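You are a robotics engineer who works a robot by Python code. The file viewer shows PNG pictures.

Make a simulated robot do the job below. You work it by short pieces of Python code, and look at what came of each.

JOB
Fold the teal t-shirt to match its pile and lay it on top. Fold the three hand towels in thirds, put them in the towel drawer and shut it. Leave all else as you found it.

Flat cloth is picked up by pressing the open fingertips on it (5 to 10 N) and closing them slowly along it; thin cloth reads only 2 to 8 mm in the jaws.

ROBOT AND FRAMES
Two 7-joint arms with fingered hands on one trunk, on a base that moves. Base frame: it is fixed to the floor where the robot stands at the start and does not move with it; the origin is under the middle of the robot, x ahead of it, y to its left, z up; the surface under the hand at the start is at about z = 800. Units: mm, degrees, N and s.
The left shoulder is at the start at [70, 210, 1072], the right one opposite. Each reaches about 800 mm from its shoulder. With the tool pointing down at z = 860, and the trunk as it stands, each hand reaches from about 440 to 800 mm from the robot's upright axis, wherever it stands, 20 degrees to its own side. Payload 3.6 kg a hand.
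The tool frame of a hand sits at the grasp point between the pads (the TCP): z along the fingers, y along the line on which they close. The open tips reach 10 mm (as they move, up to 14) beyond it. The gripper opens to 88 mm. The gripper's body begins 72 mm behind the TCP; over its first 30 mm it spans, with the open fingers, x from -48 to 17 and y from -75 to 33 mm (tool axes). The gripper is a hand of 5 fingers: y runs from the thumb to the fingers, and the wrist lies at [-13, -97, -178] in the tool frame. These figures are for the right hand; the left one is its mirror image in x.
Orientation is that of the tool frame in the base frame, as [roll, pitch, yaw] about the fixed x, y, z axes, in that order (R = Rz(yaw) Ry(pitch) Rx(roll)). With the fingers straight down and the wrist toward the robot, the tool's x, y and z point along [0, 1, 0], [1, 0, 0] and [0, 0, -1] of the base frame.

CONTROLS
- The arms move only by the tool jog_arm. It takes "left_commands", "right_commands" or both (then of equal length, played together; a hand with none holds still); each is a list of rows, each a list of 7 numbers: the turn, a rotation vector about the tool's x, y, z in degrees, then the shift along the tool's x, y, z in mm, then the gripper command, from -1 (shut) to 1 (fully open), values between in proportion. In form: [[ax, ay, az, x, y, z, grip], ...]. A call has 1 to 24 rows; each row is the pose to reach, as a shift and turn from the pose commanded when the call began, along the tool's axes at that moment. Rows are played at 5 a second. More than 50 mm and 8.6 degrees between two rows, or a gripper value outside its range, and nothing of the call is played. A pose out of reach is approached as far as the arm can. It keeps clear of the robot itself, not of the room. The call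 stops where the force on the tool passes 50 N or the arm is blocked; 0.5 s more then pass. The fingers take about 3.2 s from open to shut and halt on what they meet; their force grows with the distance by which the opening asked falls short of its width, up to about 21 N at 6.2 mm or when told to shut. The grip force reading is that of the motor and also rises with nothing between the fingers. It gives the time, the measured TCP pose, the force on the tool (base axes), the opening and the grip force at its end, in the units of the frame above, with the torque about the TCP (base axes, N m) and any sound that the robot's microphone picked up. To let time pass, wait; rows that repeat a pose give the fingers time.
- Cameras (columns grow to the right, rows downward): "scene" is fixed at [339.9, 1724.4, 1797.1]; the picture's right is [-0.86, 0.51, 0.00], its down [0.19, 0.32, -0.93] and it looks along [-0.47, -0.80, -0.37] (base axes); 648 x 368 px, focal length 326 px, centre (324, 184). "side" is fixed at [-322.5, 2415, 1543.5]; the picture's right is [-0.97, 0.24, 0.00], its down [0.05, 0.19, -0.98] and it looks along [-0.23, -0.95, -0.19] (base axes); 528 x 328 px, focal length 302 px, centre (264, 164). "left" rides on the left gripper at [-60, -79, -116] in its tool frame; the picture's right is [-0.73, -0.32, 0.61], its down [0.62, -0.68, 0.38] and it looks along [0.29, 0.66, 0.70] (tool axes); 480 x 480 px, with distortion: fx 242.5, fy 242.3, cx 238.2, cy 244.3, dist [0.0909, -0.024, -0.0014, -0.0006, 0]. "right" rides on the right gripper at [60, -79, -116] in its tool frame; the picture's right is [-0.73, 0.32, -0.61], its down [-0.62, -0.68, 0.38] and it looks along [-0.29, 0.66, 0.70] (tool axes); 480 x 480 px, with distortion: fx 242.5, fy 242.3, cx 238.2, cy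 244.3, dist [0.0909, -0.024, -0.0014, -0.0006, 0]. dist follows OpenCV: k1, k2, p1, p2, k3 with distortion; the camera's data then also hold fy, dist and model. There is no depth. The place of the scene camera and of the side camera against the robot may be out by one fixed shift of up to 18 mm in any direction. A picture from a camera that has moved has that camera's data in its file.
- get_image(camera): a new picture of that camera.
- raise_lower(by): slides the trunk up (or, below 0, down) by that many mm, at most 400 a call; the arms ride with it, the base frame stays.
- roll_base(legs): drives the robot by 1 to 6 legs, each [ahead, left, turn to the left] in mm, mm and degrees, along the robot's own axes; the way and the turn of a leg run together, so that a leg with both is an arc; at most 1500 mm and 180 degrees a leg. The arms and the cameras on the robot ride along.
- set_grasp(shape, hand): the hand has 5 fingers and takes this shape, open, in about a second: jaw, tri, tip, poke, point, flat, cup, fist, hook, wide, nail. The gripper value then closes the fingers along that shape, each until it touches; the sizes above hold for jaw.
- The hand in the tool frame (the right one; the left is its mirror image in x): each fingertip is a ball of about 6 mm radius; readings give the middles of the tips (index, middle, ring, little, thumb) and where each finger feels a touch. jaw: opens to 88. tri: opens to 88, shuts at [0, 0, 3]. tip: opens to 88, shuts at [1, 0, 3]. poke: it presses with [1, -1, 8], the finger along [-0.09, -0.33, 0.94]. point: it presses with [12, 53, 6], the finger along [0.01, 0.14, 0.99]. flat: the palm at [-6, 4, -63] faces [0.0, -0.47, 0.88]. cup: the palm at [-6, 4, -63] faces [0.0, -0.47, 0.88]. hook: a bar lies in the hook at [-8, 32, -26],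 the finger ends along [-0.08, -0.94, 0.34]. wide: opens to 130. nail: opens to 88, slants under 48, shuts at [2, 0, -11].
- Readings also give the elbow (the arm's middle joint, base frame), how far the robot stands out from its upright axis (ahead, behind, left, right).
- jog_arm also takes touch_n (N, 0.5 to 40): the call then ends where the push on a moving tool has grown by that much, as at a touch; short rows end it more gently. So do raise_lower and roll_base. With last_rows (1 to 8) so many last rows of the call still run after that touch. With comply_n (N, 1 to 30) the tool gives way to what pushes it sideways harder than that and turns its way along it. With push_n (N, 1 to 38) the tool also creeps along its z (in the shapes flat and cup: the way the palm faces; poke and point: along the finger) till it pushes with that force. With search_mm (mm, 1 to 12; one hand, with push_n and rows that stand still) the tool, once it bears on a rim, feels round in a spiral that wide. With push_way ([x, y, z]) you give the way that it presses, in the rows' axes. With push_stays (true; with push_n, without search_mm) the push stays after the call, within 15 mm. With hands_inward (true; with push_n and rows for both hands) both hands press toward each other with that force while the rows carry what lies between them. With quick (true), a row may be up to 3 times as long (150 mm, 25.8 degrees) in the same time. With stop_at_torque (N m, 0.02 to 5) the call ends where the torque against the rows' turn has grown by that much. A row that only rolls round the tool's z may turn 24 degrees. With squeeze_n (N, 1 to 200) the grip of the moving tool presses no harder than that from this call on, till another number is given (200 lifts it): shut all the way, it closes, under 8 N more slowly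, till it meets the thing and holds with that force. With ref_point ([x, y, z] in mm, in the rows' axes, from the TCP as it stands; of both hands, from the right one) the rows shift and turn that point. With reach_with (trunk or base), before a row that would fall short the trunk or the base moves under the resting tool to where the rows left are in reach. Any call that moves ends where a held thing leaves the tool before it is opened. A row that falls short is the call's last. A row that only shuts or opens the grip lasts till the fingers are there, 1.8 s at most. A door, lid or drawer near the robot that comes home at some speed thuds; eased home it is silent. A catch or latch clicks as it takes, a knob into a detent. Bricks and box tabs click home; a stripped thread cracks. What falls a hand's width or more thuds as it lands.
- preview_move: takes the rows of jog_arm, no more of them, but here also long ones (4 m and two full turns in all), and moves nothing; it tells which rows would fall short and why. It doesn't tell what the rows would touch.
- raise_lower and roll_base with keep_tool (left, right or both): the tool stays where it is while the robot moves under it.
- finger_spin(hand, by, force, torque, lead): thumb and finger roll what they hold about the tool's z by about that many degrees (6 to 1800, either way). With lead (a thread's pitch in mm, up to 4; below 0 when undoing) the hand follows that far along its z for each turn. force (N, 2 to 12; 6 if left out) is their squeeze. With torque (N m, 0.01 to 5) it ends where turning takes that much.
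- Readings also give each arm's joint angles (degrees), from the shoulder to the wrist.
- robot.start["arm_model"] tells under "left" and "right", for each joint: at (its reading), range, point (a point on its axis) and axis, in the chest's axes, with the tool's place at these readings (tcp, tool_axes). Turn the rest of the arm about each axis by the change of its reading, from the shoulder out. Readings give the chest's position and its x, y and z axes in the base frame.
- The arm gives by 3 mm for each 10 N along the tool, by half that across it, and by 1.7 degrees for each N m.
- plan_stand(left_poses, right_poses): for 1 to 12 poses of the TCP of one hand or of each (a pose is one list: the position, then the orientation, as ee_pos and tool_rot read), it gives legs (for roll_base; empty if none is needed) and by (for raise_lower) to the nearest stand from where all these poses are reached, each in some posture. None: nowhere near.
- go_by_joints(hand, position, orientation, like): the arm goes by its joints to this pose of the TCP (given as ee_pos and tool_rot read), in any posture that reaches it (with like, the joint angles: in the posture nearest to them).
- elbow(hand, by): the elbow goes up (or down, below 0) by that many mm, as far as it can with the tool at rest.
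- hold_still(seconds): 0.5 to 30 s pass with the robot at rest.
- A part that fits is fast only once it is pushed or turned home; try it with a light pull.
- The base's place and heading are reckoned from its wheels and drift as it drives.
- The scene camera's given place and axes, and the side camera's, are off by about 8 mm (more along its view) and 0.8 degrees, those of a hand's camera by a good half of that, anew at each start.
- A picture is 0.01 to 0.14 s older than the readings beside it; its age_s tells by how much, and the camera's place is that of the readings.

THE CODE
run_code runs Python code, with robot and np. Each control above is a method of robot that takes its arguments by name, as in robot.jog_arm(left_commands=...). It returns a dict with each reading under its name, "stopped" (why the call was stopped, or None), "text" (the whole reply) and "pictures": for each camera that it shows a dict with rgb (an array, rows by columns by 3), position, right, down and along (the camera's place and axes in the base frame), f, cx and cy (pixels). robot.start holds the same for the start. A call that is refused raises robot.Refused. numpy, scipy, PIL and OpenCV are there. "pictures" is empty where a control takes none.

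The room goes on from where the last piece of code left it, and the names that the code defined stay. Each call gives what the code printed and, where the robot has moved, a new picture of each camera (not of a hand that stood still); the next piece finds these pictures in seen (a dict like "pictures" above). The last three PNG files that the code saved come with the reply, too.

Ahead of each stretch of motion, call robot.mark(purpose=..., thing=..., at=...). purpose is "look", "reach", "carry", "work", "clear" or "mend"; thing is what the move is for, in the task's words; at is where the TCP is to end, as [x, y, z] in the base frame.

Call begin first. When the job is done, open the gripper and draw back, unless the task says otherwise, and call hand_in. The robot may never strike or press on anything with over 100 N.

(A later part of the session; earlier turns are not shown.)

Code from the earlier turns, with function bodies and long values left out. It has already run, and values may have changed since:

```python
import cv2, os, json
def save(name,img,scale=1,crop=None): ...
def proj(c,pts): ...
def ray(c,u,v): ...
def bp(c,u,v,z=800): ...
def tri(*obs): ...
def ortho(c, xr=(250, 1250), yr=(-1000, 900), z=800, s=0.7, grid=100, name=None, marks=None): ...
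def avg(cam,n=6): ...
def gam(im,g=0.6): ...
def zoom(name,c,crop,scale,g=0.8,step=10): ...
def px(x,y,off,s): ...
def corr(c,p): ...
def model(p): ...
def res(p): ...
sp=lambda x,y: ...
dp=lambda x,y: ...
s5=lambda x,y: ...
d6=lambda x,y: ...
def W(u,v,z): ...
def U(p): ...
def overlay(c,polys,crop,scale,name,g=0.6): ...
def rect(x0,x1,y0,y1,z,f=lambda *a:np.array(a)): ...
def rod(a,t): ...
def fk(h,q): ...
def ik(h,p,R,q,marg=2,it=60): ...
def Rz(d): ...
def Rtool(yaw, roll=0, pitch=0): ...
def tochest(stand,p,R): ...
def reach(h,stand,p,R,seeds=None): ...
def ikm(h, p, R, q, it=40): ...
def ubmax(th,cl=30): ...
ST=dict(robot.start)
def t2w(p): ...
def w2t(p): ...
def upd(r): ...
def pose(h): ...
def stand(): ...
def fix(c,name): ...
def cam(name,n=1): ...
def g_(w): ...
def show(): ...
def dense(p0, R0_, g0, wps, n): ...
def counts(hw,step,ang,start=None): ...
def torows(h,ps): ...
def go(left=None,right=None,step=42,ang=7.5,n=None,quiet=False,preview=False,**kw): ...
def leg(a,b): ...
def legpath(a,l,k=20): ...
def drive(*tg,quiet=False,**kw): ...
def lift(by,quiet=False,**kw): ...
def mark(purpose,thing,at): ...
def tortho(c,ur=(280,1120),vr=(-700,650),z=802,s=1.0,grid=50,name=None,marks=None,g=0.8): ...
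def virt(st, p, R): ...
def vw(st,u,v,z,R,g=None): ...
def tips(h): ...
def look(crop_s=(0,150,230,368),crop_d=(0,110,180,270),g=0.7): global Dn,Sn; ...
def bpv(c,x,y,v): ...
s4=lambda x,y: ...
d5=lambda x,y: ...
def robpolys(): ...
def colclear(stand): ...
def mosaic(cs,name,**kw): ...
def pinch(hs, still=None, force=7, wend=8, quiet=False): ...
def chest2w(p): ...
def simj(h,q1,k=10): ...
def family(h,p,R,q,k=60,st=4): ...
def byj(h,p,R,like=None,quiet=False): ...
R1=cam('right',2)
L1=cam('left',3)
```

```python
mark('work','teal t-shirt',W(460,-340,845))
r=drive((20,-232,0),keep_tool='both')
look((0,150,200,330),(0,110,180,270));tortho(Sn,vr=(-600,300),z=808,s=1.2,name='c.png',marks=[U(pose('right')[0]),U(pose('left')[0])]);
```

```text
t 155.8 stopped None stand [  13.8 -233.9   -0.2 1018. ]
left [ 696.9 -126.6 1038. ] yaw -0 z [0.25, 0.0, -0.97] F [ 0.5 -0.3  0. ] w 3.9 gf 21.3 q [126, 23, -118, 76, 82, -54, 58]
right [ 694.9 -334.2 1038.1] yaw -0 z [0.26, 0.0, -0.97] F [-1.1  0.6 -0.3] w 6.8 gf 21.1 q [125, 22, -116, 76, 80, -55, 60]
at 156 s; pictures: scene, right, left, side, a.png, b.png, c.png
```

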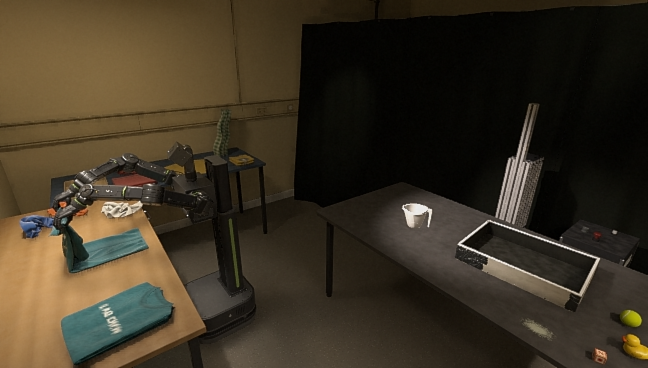

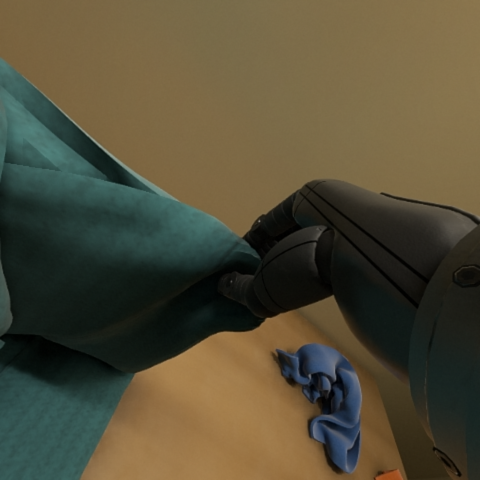

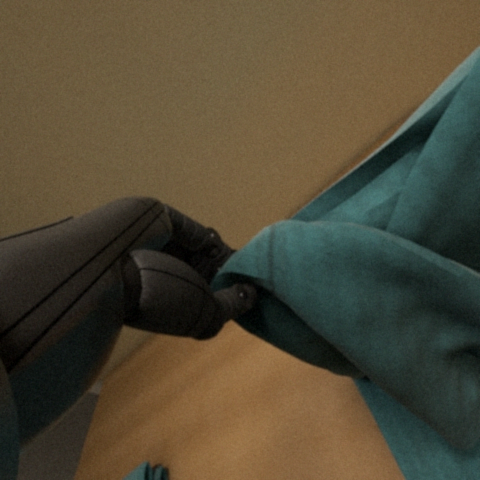

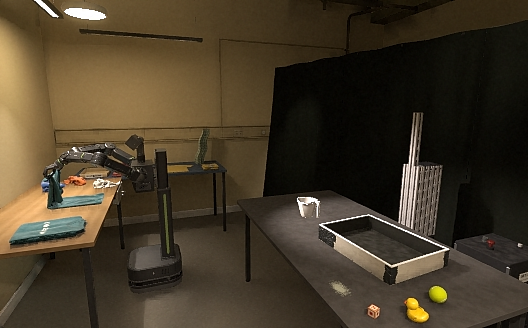

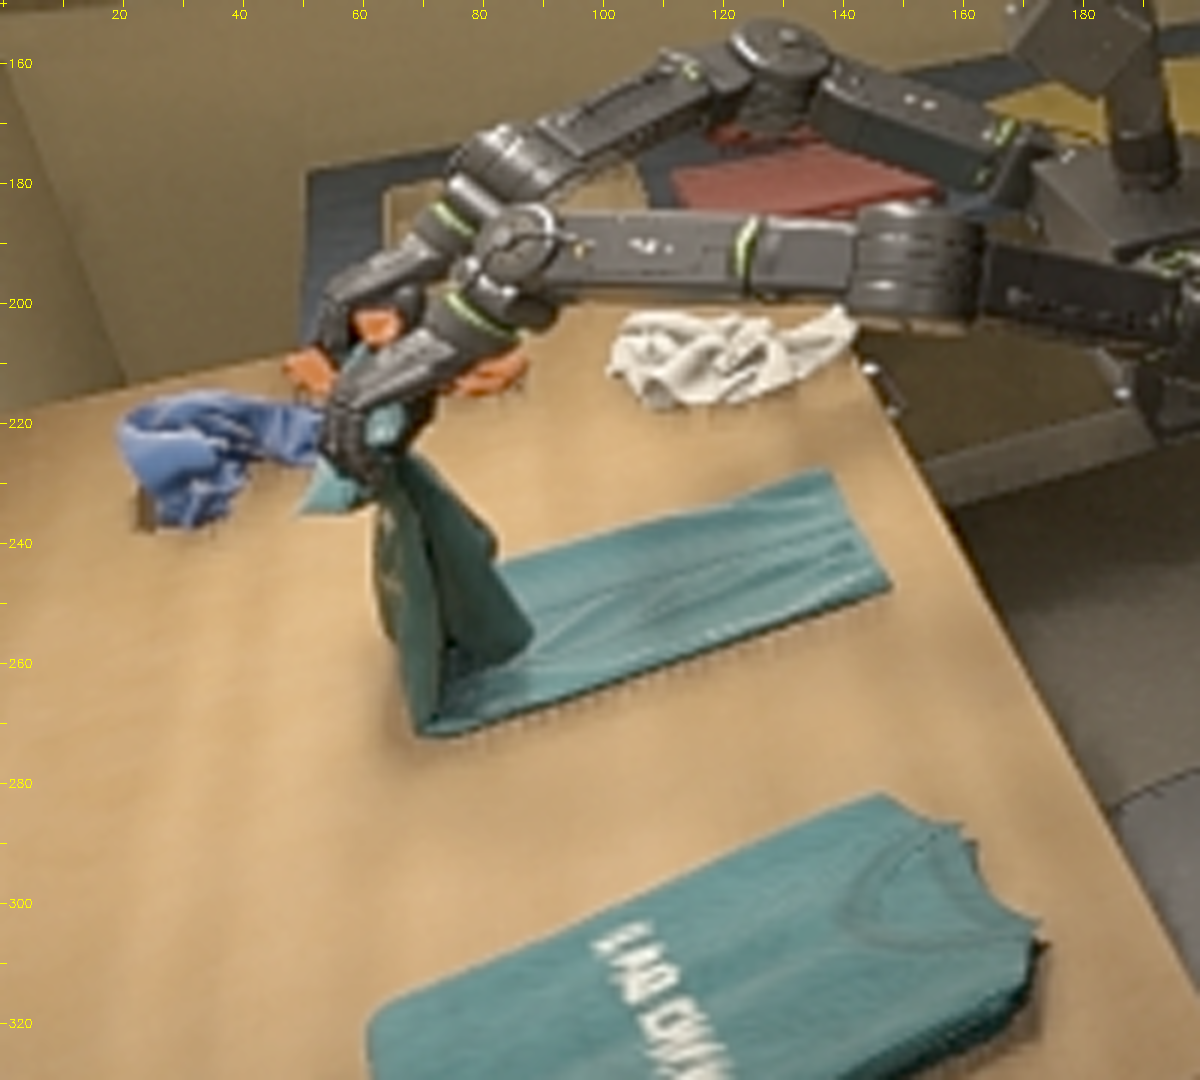

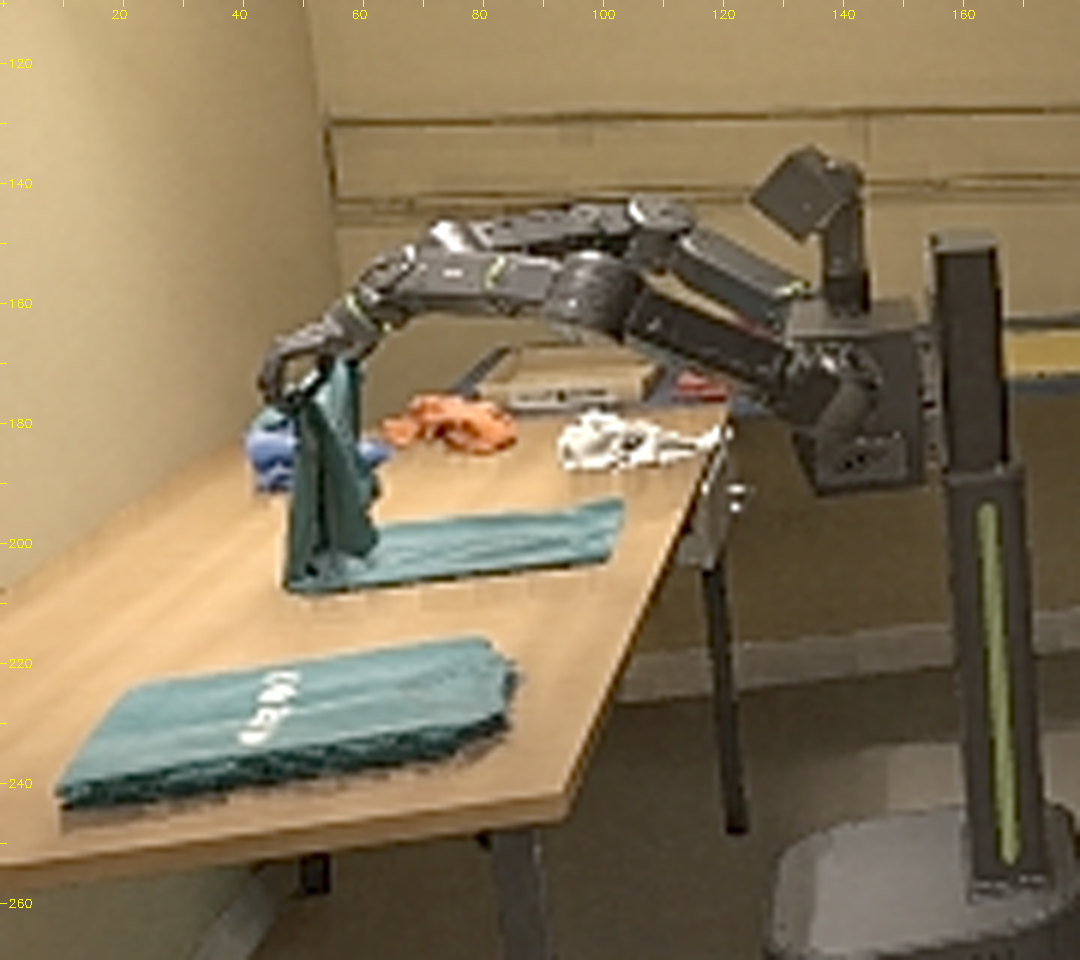

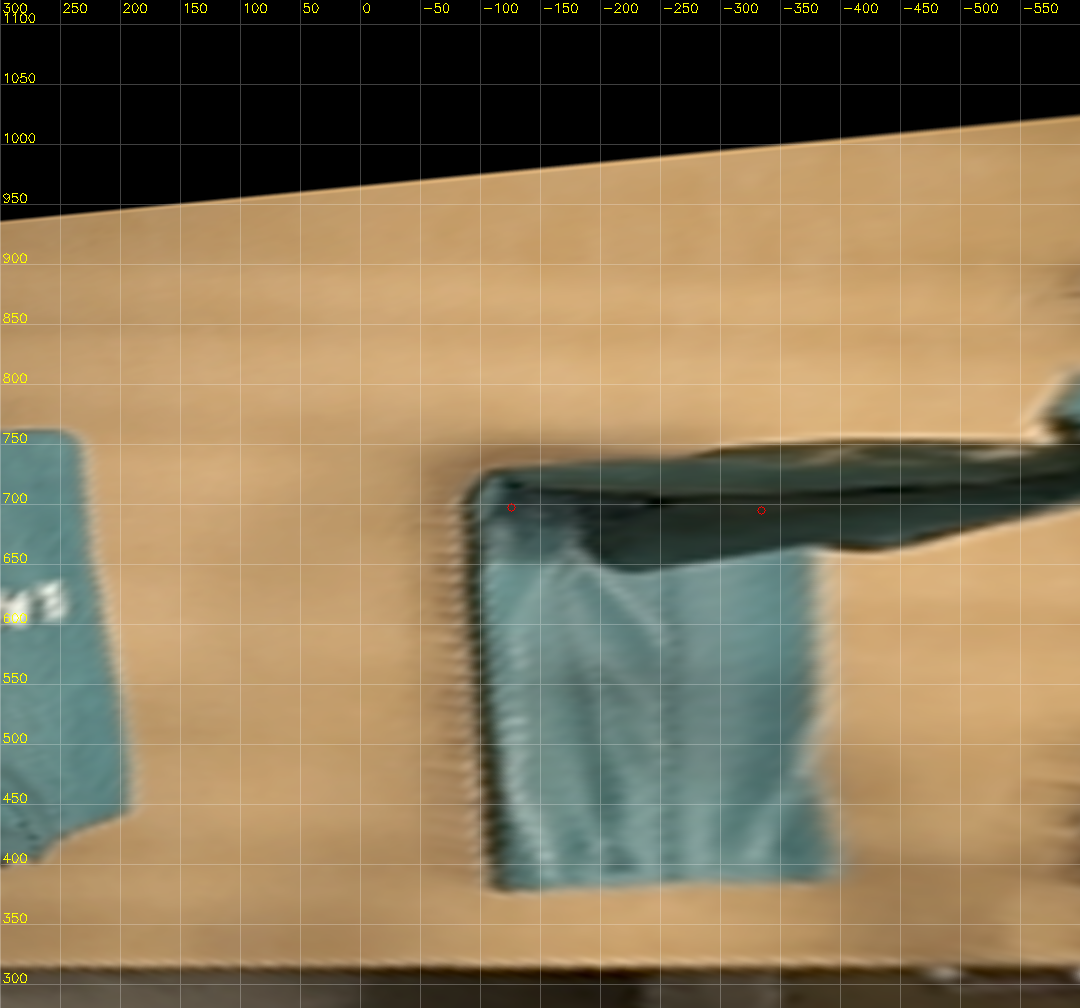

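```python
path=[(615,1022,-3,-20),(535,968,-7,-27),(484,895,-10,-32),(464,846,-11,-35)]
kw=dict(left=[(W(u,-126+sp,z),Rtool(0,0,pt),None) for u,z,sp,pt in path],right=[(W(u,-332+sp,z),Rtool(0,0,pt),None) for u,z,sp,pt in path],n=[3,3,3,3])
r=go(**kw,preview=True)
if 'every row' in r['text']:
    r=go(**kw)
    look((30,170,200,300),(20,140,160,250));tortho(Sn,vr=(-600,300),z=815,s=1.2,name='c.png',marks=[U(pose('right')[0]),U(pose('left')[0])]);
```

```text
12 left hand would fall short: row 11, 12 (row 11: joint 3, 4, 6 at its end (1 is at the shoulder); short by 18.0 mm and 1.0 degrees; the last pose is in reach with the trunk moved by 50.0 mm; with reach_with the robot looks for a place from which the rows are in reach)
right hand would fall short: row 10, 11, 12 (row 10: joint 4, 6 at its end (1 is at the shoulder); short by 10.0 mm and 1.0 degrees; the last pose is in reach with the trunk moved by 50.0 mm; with reach_with the robot looks for a place from which the rows are in reach)
left fingertips at the last pose, as now bent (base frame): [[493.0, -94.0, 850.0], [489.0, -79.0, 849.0], [480.0, -65.0, 848.0], [473.0, -53.0, 857.0], [479.0, -94.0, 845.0]]
right fingertips at the last pose, as now bent (base frame): [[515.0, -288.0, 849.0], [515.0, -301.0, 850.0], [513.0, -316.0, 850.0], [507.0, -329.0, 858.0], [501.0, -292.0, 844.0]]
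at 157 s; pictures: scene, side
```

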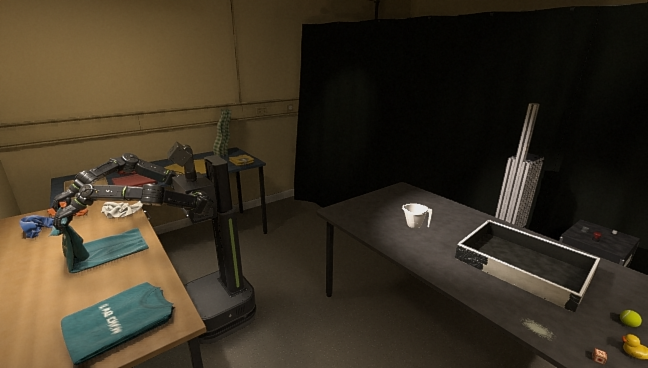

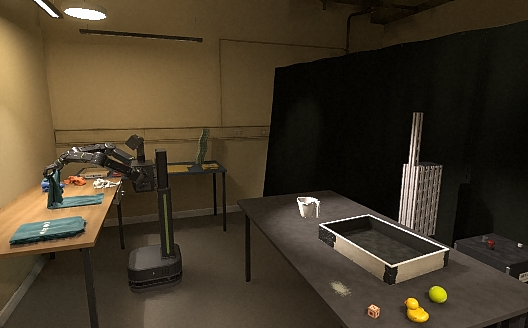

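```python
s=stand();drive((s[0]-75,s[1]-3,0),quiet=True)
path=[(535,970,-7,-27),(484,897,-10,-33),(464,847,-11,-36)]
kw=dict(left=[(W(u,-126+sp,z),Rtool(0,0,pt),None) for u,z,sp,pt in path],right=[(W(u,-332+sp,z),Rtool(0,0,pt),None) for u,z,sp,pt in path],n=[3,3,3])
r=go(**kw,preview=True)
if 'every row' in r['text']:
    r=go(**kw)
    look((30,170,200,300),(20,140,160,250));tortho(Sn,vr=(-600,300),z=815,s=1.2,name='c.png',marks=[U(pose('right')[0]),U(pose('left')[0])]);
```

```text
9 every row is in reach
left fingertips at the last pose, as now bent (base frame): [[492.0, -94.0, 851.0], [489.0, -79.0, 850.0], [479.0, -65.0, 849.0], [473.0, -53.0, 858.0], [478.0, -94.0, 846.0]]
right fingertips at the last pose, as now bent (base frame): [[514.0, -288.0, 851.0], [514.0, -301.0, 851.0], [512.0, -316.0, 851.0], [506.0, -329.0, 860.0], [500.0, -292.0, 846.0]]
t 161.0 stopped None stand [ -61.  -232.8   -0.3 1018.1]
left [ 462.8 -136.8  847.7] yaw -0 z [0.58, -0.0, -0.81] F [ 1.7  0.6 -0.3] w 3.9 gf 20.7 q [122, 22, -144, 132, 15, -81, 138]
right [ 462.8 -343.1  847.4] yaw 0 z [0.59, -0.0, -0.81] F [-0.7  0.9  0.1] w 6.5 gf 21.5 q [121, 24, -143, 132, 14, -81, 136]
at 161 s; pictures: scene, right, left, side, a.png, b.png, c.png
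```

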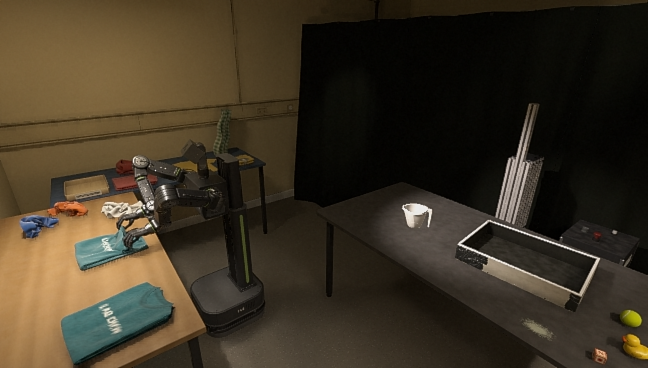

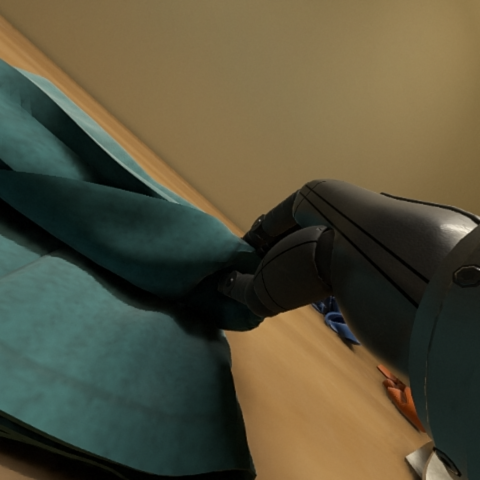

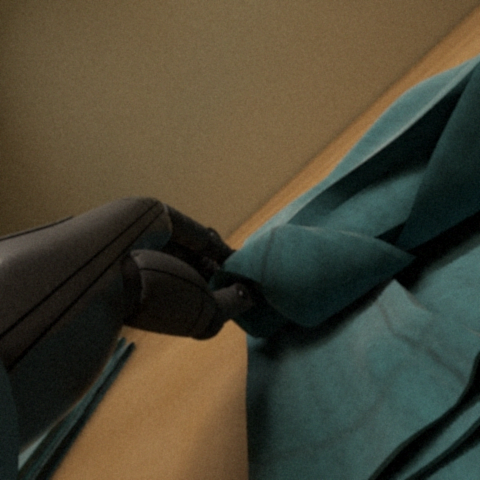

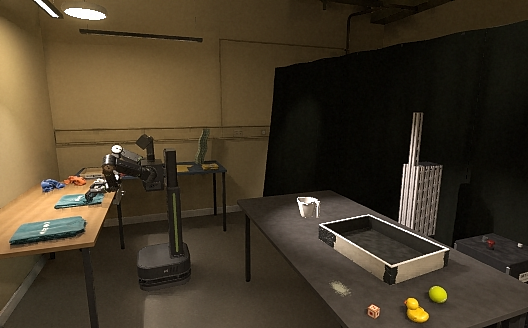

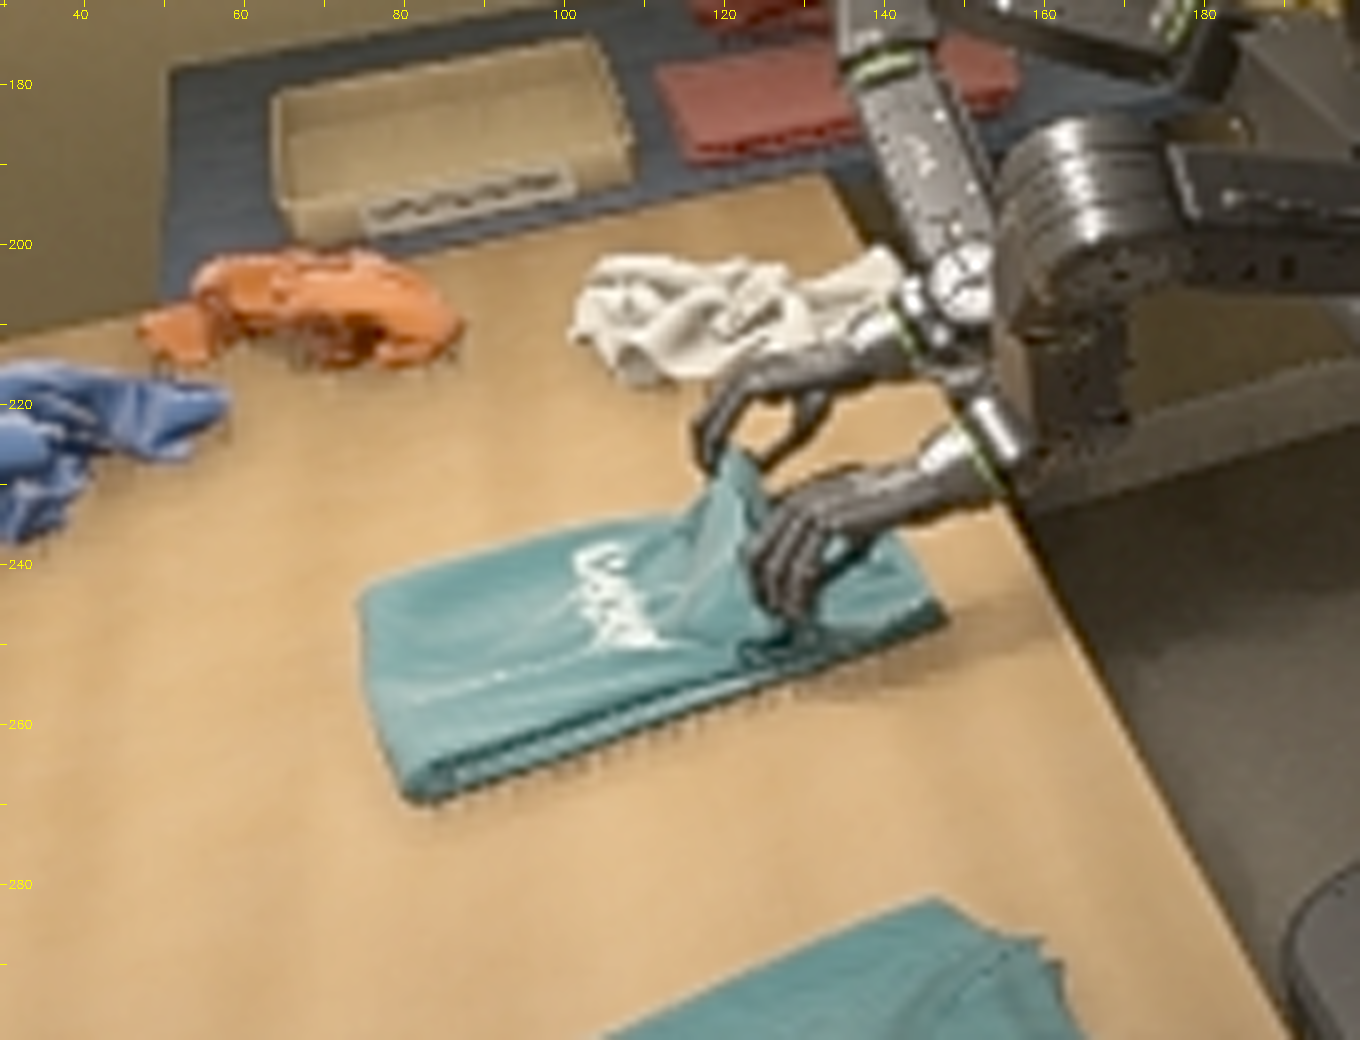

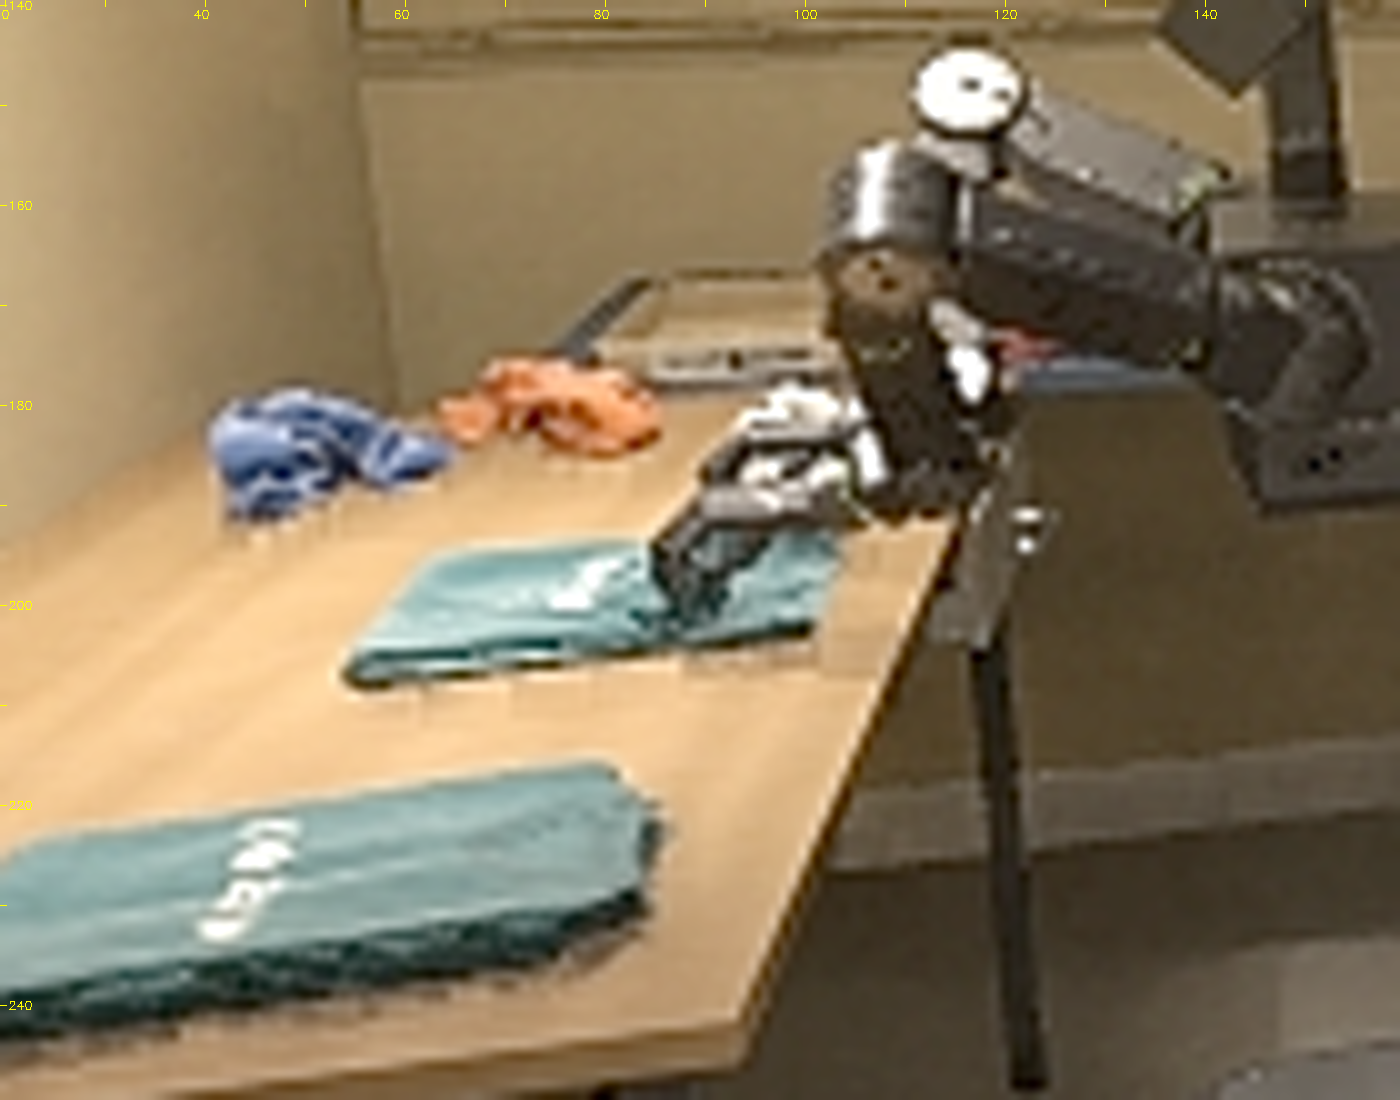

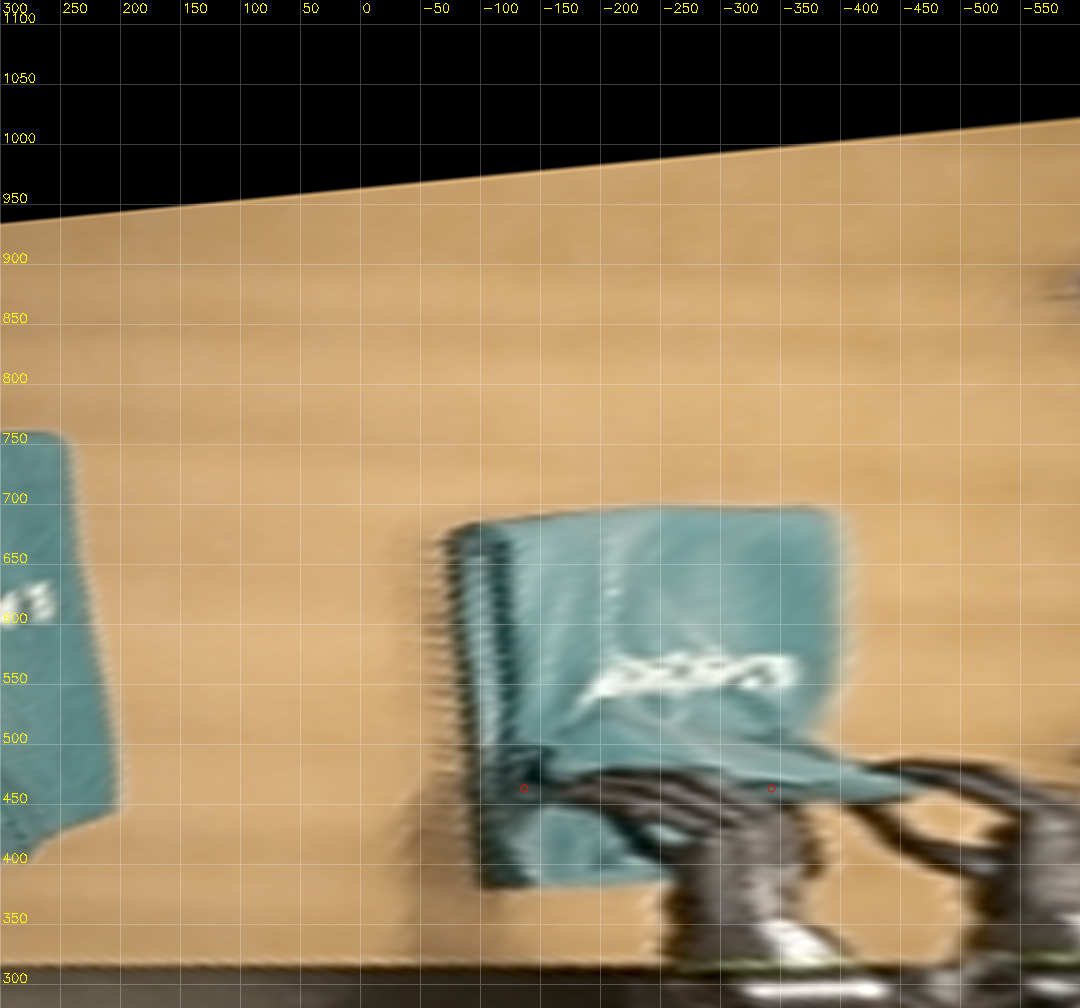

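```python
mark('clear','teal t-shirt',W(385,-345,880))
go(left=[(None,None,g_(40))],right=[(None,None,g_(40))],n=[1],quiet=True)
path=[(425,846,-22,52),(385,850,-8,62),(385,895,0,66)]
r=go(left=[(W(u,-137,z),Rtool(0,0,pt),g_(w)) for u,z,pt,w in path],right=[(W(u,-343,z),Rtool(0,0,pt),g_(w)) for u,z,pt,w in path],n=[3,3,2])
look((30,170,200,300),(20,140,160,250))
R1=cam('right',2);L1=cam('left',3)
mosaic([L1,R1],'c.png',ur=(280,750),vr=(-450,-30),z=822,s=1.7,marks=list(U(tips('right')))+list(U(tips('left'))))
```

```text
t 164.7 stopped None stand [ -61.  -232.8   -0.3 1017.4]
left [ 385.1 -136.8  894.3] yaw 0 z [0.01, -0.0, -1.0] F [-0.5 -0.3 -0.8] w 66.5 gf 0.0 q [135, 36, -126, 132, 73, -62, 99]
right [ 384.7 -342.9  894.9] yaw -0 z [0.0, 0.01, -1.0] F [-0.4  0.   0.1] w 66.0 gf 0.0 q [134, 37, -125, 132, 72, -63, 98]
at 165 s; pictures: scene, right, left, side, a.png, b.png, c.png
```

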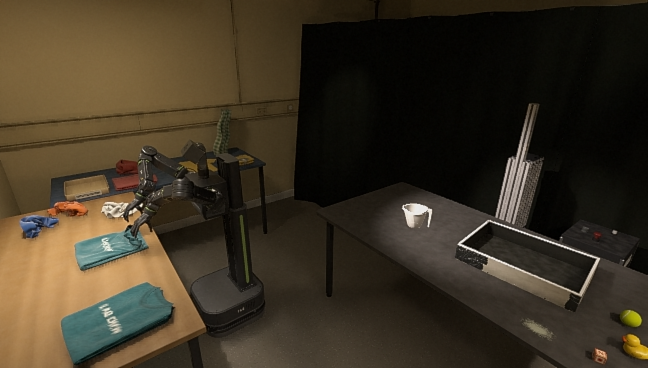

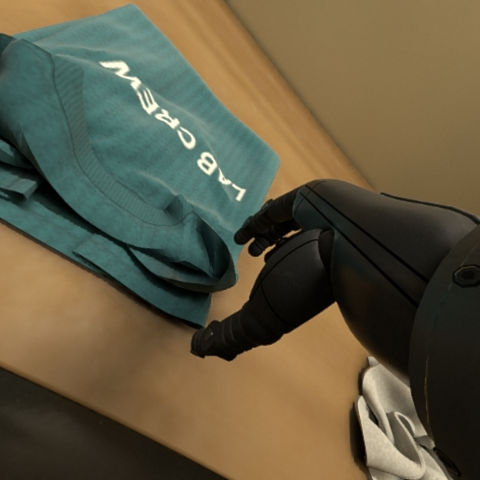

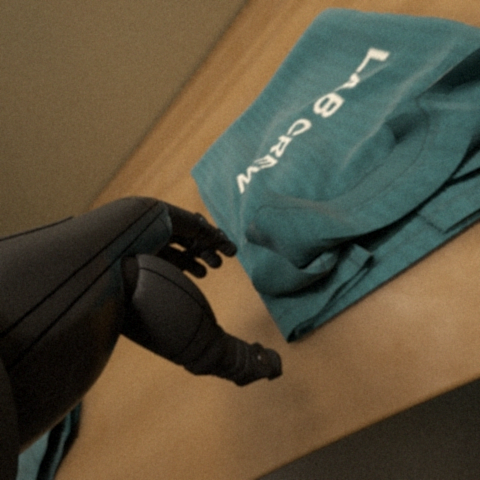

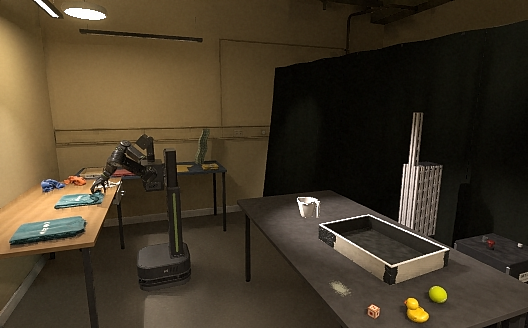

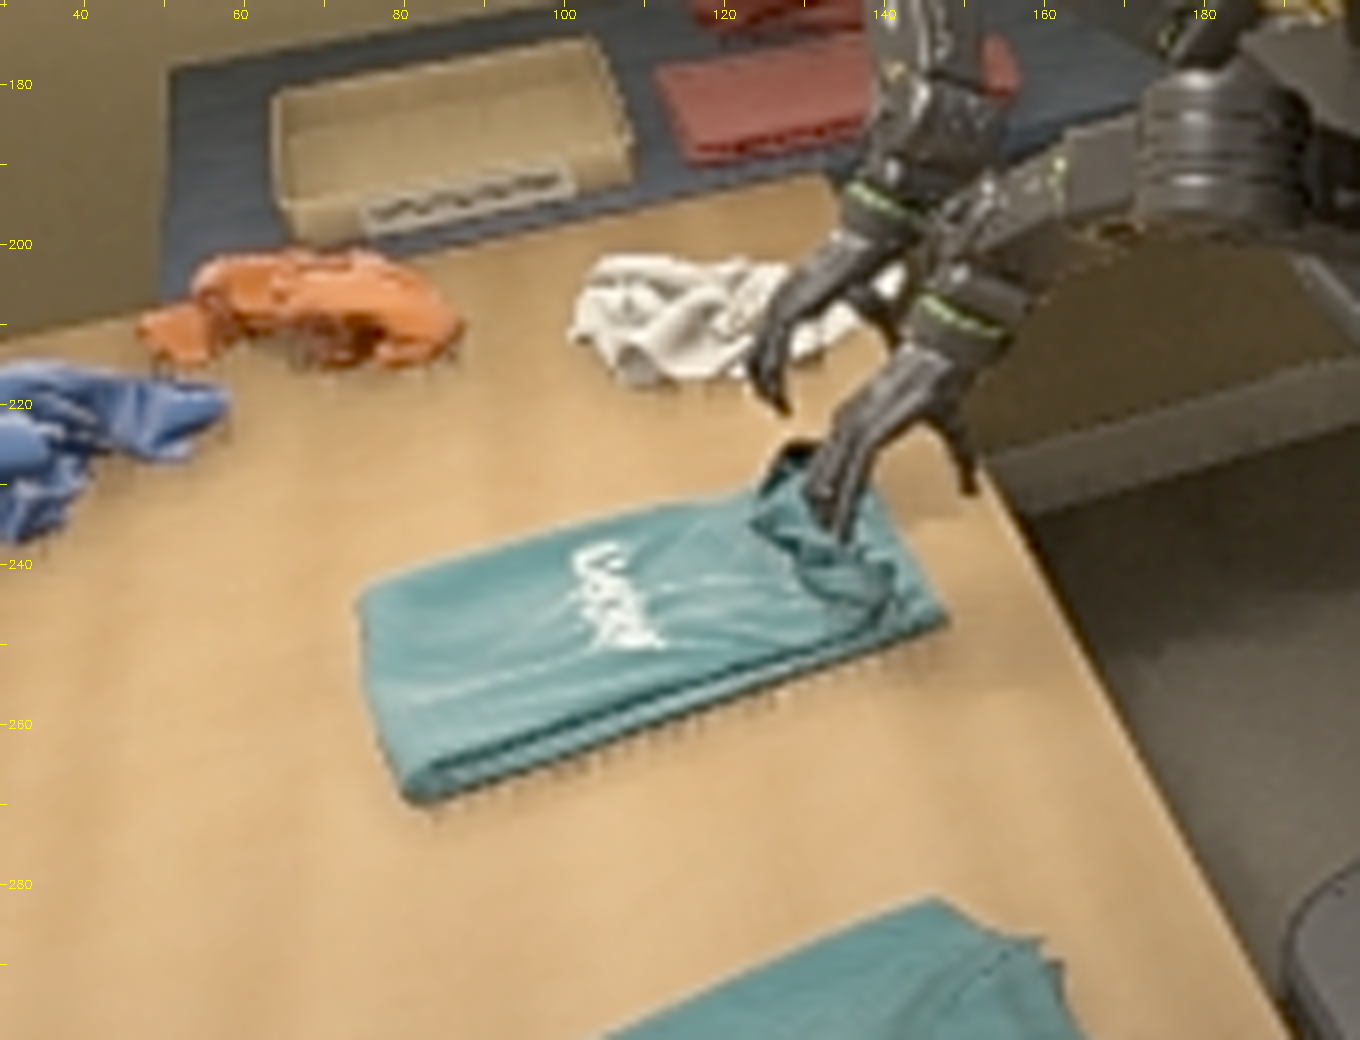

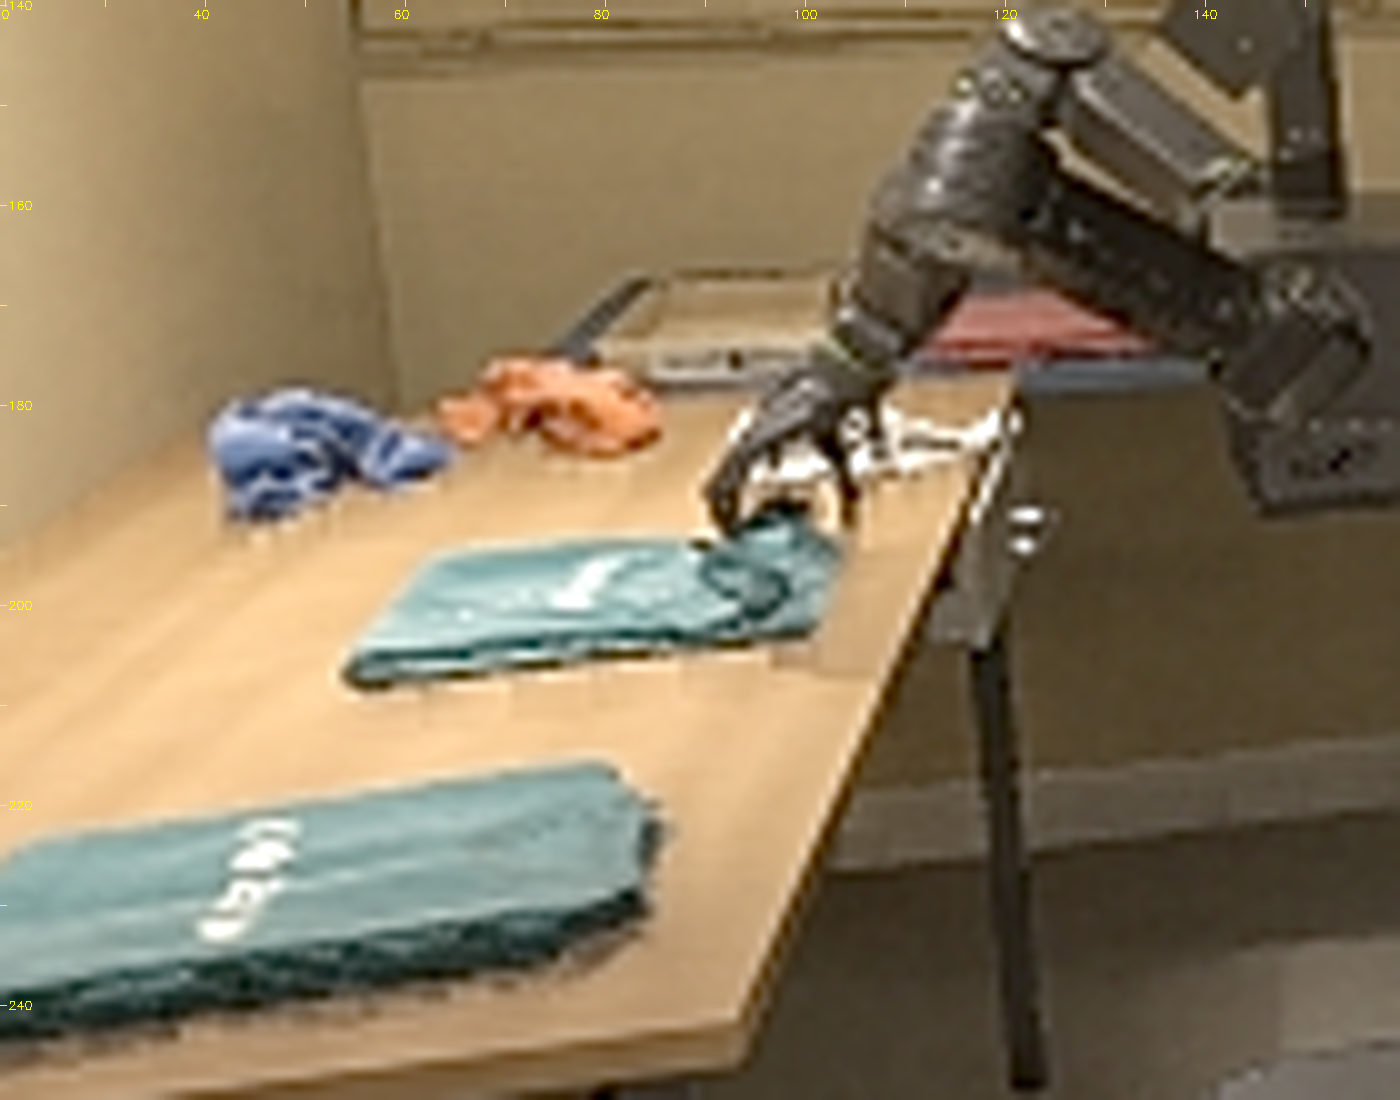

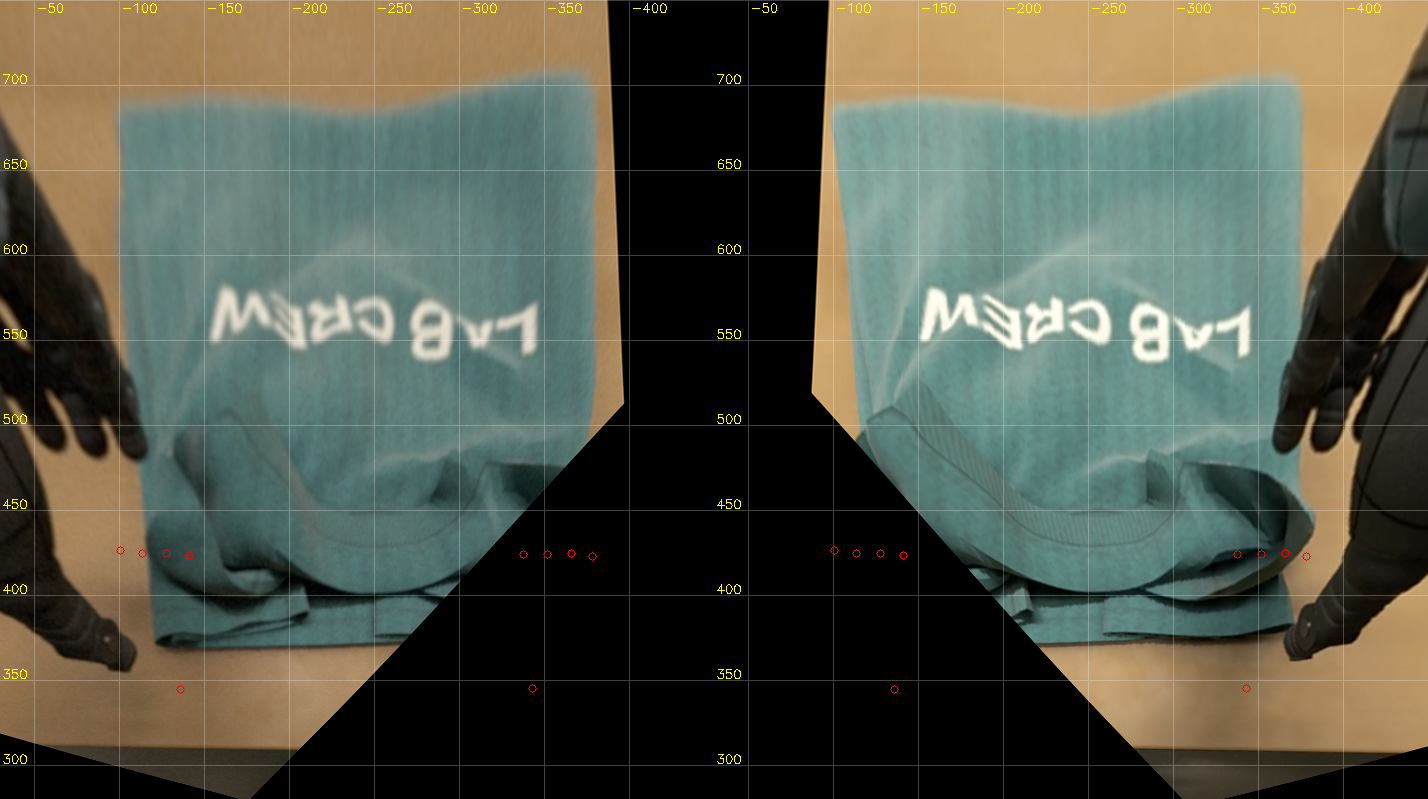

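```python
R1=cam('right',3);L1=cam('left',6)
zoom('a.png',L1,(180,0,480,360),3,0.6);zoom('b.png',R1,(0,0,300,340),3,0.6)
def stereo(A,B,ur,vr,zs,s=1.0,win=9):
    def g(c,z):
        im=tortho(c,ur=ur,vr=vr,z=z,s=s,grid=0,g=1).astype(np.float32);m=im.sum(2)>0
        x=np.log(im.mean(2)+8);x=cv2.GaussianBlur(x,(0,0),1.5*s);return x-cv2.GaussianBlur(x,(0,0),7*s),m
    sc=[]
    for z in zs:
        a,ma=g(A,z);b,mb=g(B,z);f=lambda x:cv2.GaussianBlur(x,(0,0),win*s)
        sc.append(np.where(ma&mb,f(a*b)/np.sqrt(f(a*a)*f(b*b)+1e-9),-1))
    sc=np.array(sc);return np.array(zs)[sc.argmax(0)],sc.max(0)
Z,C=stereo(L1,R1,(330,720),(-400,-80),np.arange(795,885,2.))
np.set_printoptions(linewidth=220)
print('    ',np.arange(-90,-400,-20))
for i in range(20,390,15):print(720-i,np.where(C[i,10::20]>0.55,Z[i,10::20]-800,-99).astype(int))
```

```text
[ -90 -110 -130 -150 -170 -190 -210 -230 -250 -270 -290 -310 -330 -350 -370 -390]
700 [ -3 -99  17  19  19  15  15  13  13  15  19  21  23 -99 -99 -99]
685 [-99 -99  19  21  21  19  17  13  13  15  21  23  25 -99 -99 -99]
670 [-99 -99  19  21  23  33  69   7   7  11  17  23  27 -99 -99 -99]
655 [-99 -99  19  21  43  43  39  37   5  81  11  17  29 -99 -99 -99]
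640 [-99 -99  19  23  45  47  43   5   7  83  11  11  17  23 -99 -99]
625 [-99 -99  21  23  25  57   7   9  11  11  11  13  15  25 -99 -99]
610 [-99 -99  21  25  27  17  61  59  15  15  13  13  15  25  23  21]
595 [ 17 -99  23  27  27  23  71  19  19  17  17  17  15  29 -99  25]
580 [ 19  21  23  27  27  27  19  21  21  17  17  19  15  21 -99 -99]
565 [ 21  25  25  27  27  27  19  21  21  17  17  19  17  21 -99 -99]
550 [-99  31  25  27  27  27  19  23  21  15  15  19  19  21  45 -99]
535 [-99  35  37  27  27  23  21  23  21  13  13  17  21  49  45 -99]
520 [-99  39  41  29  31  27  25  27  25  13  13  15  19  53 -99 -99]
505 [-99 -99  45 -99 -99 -99  27  25  15  13  17  19  19  57 -99 -99]
490 [-99 -99  49  53 -99 -99  25  21  13  17  29  29  27 -99 -99 -99]
475 [-99 -99 -99 -99 -99 -99 -99  17  15  33  33  37  33 -99 -99 -99]
460 [-99 -99 -99 -99 -99 -99 -99  15  13  19  25  41  37 -99 -99 -99]
445 [-99 -99 -99 -99 -99  17  15  15  15  15  23  41 -99 -99 -99 -99]
430 [-99 -99 -99 -99 -99  11  19   9  17  17  29 -99 -99 -99 -99 -99]
415 [-99 -99 -99 -99 -99  11  13   7  19  15 -99 -99 -99 -99 -99 -99]
400 [-99 -99 -99 -99 -99 -99  13   9  19  15 -99 -99 -99 -99 -99 -99]
385 [-99 -99 -99 -99 -99 -99 -99  21  29 -99 -99 -99 -99 -99 -99 -99]
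370 [-99 -99 -99 -99 -99 -99 -99 -99 -99 -99 -99 -99 -99 -99 -99 -99]
355 [-99 -99 -99 -99 -99 -99 -99 -99 -99 -99 -99 -99 -99 -99 -99 -99]
340 [-99 -99 -99 -99 -99 -99 -99 -99 -99 -99 -99 -99 -99 -99 -99 -99]
at 165 s; pictures: a.png, b.png
```

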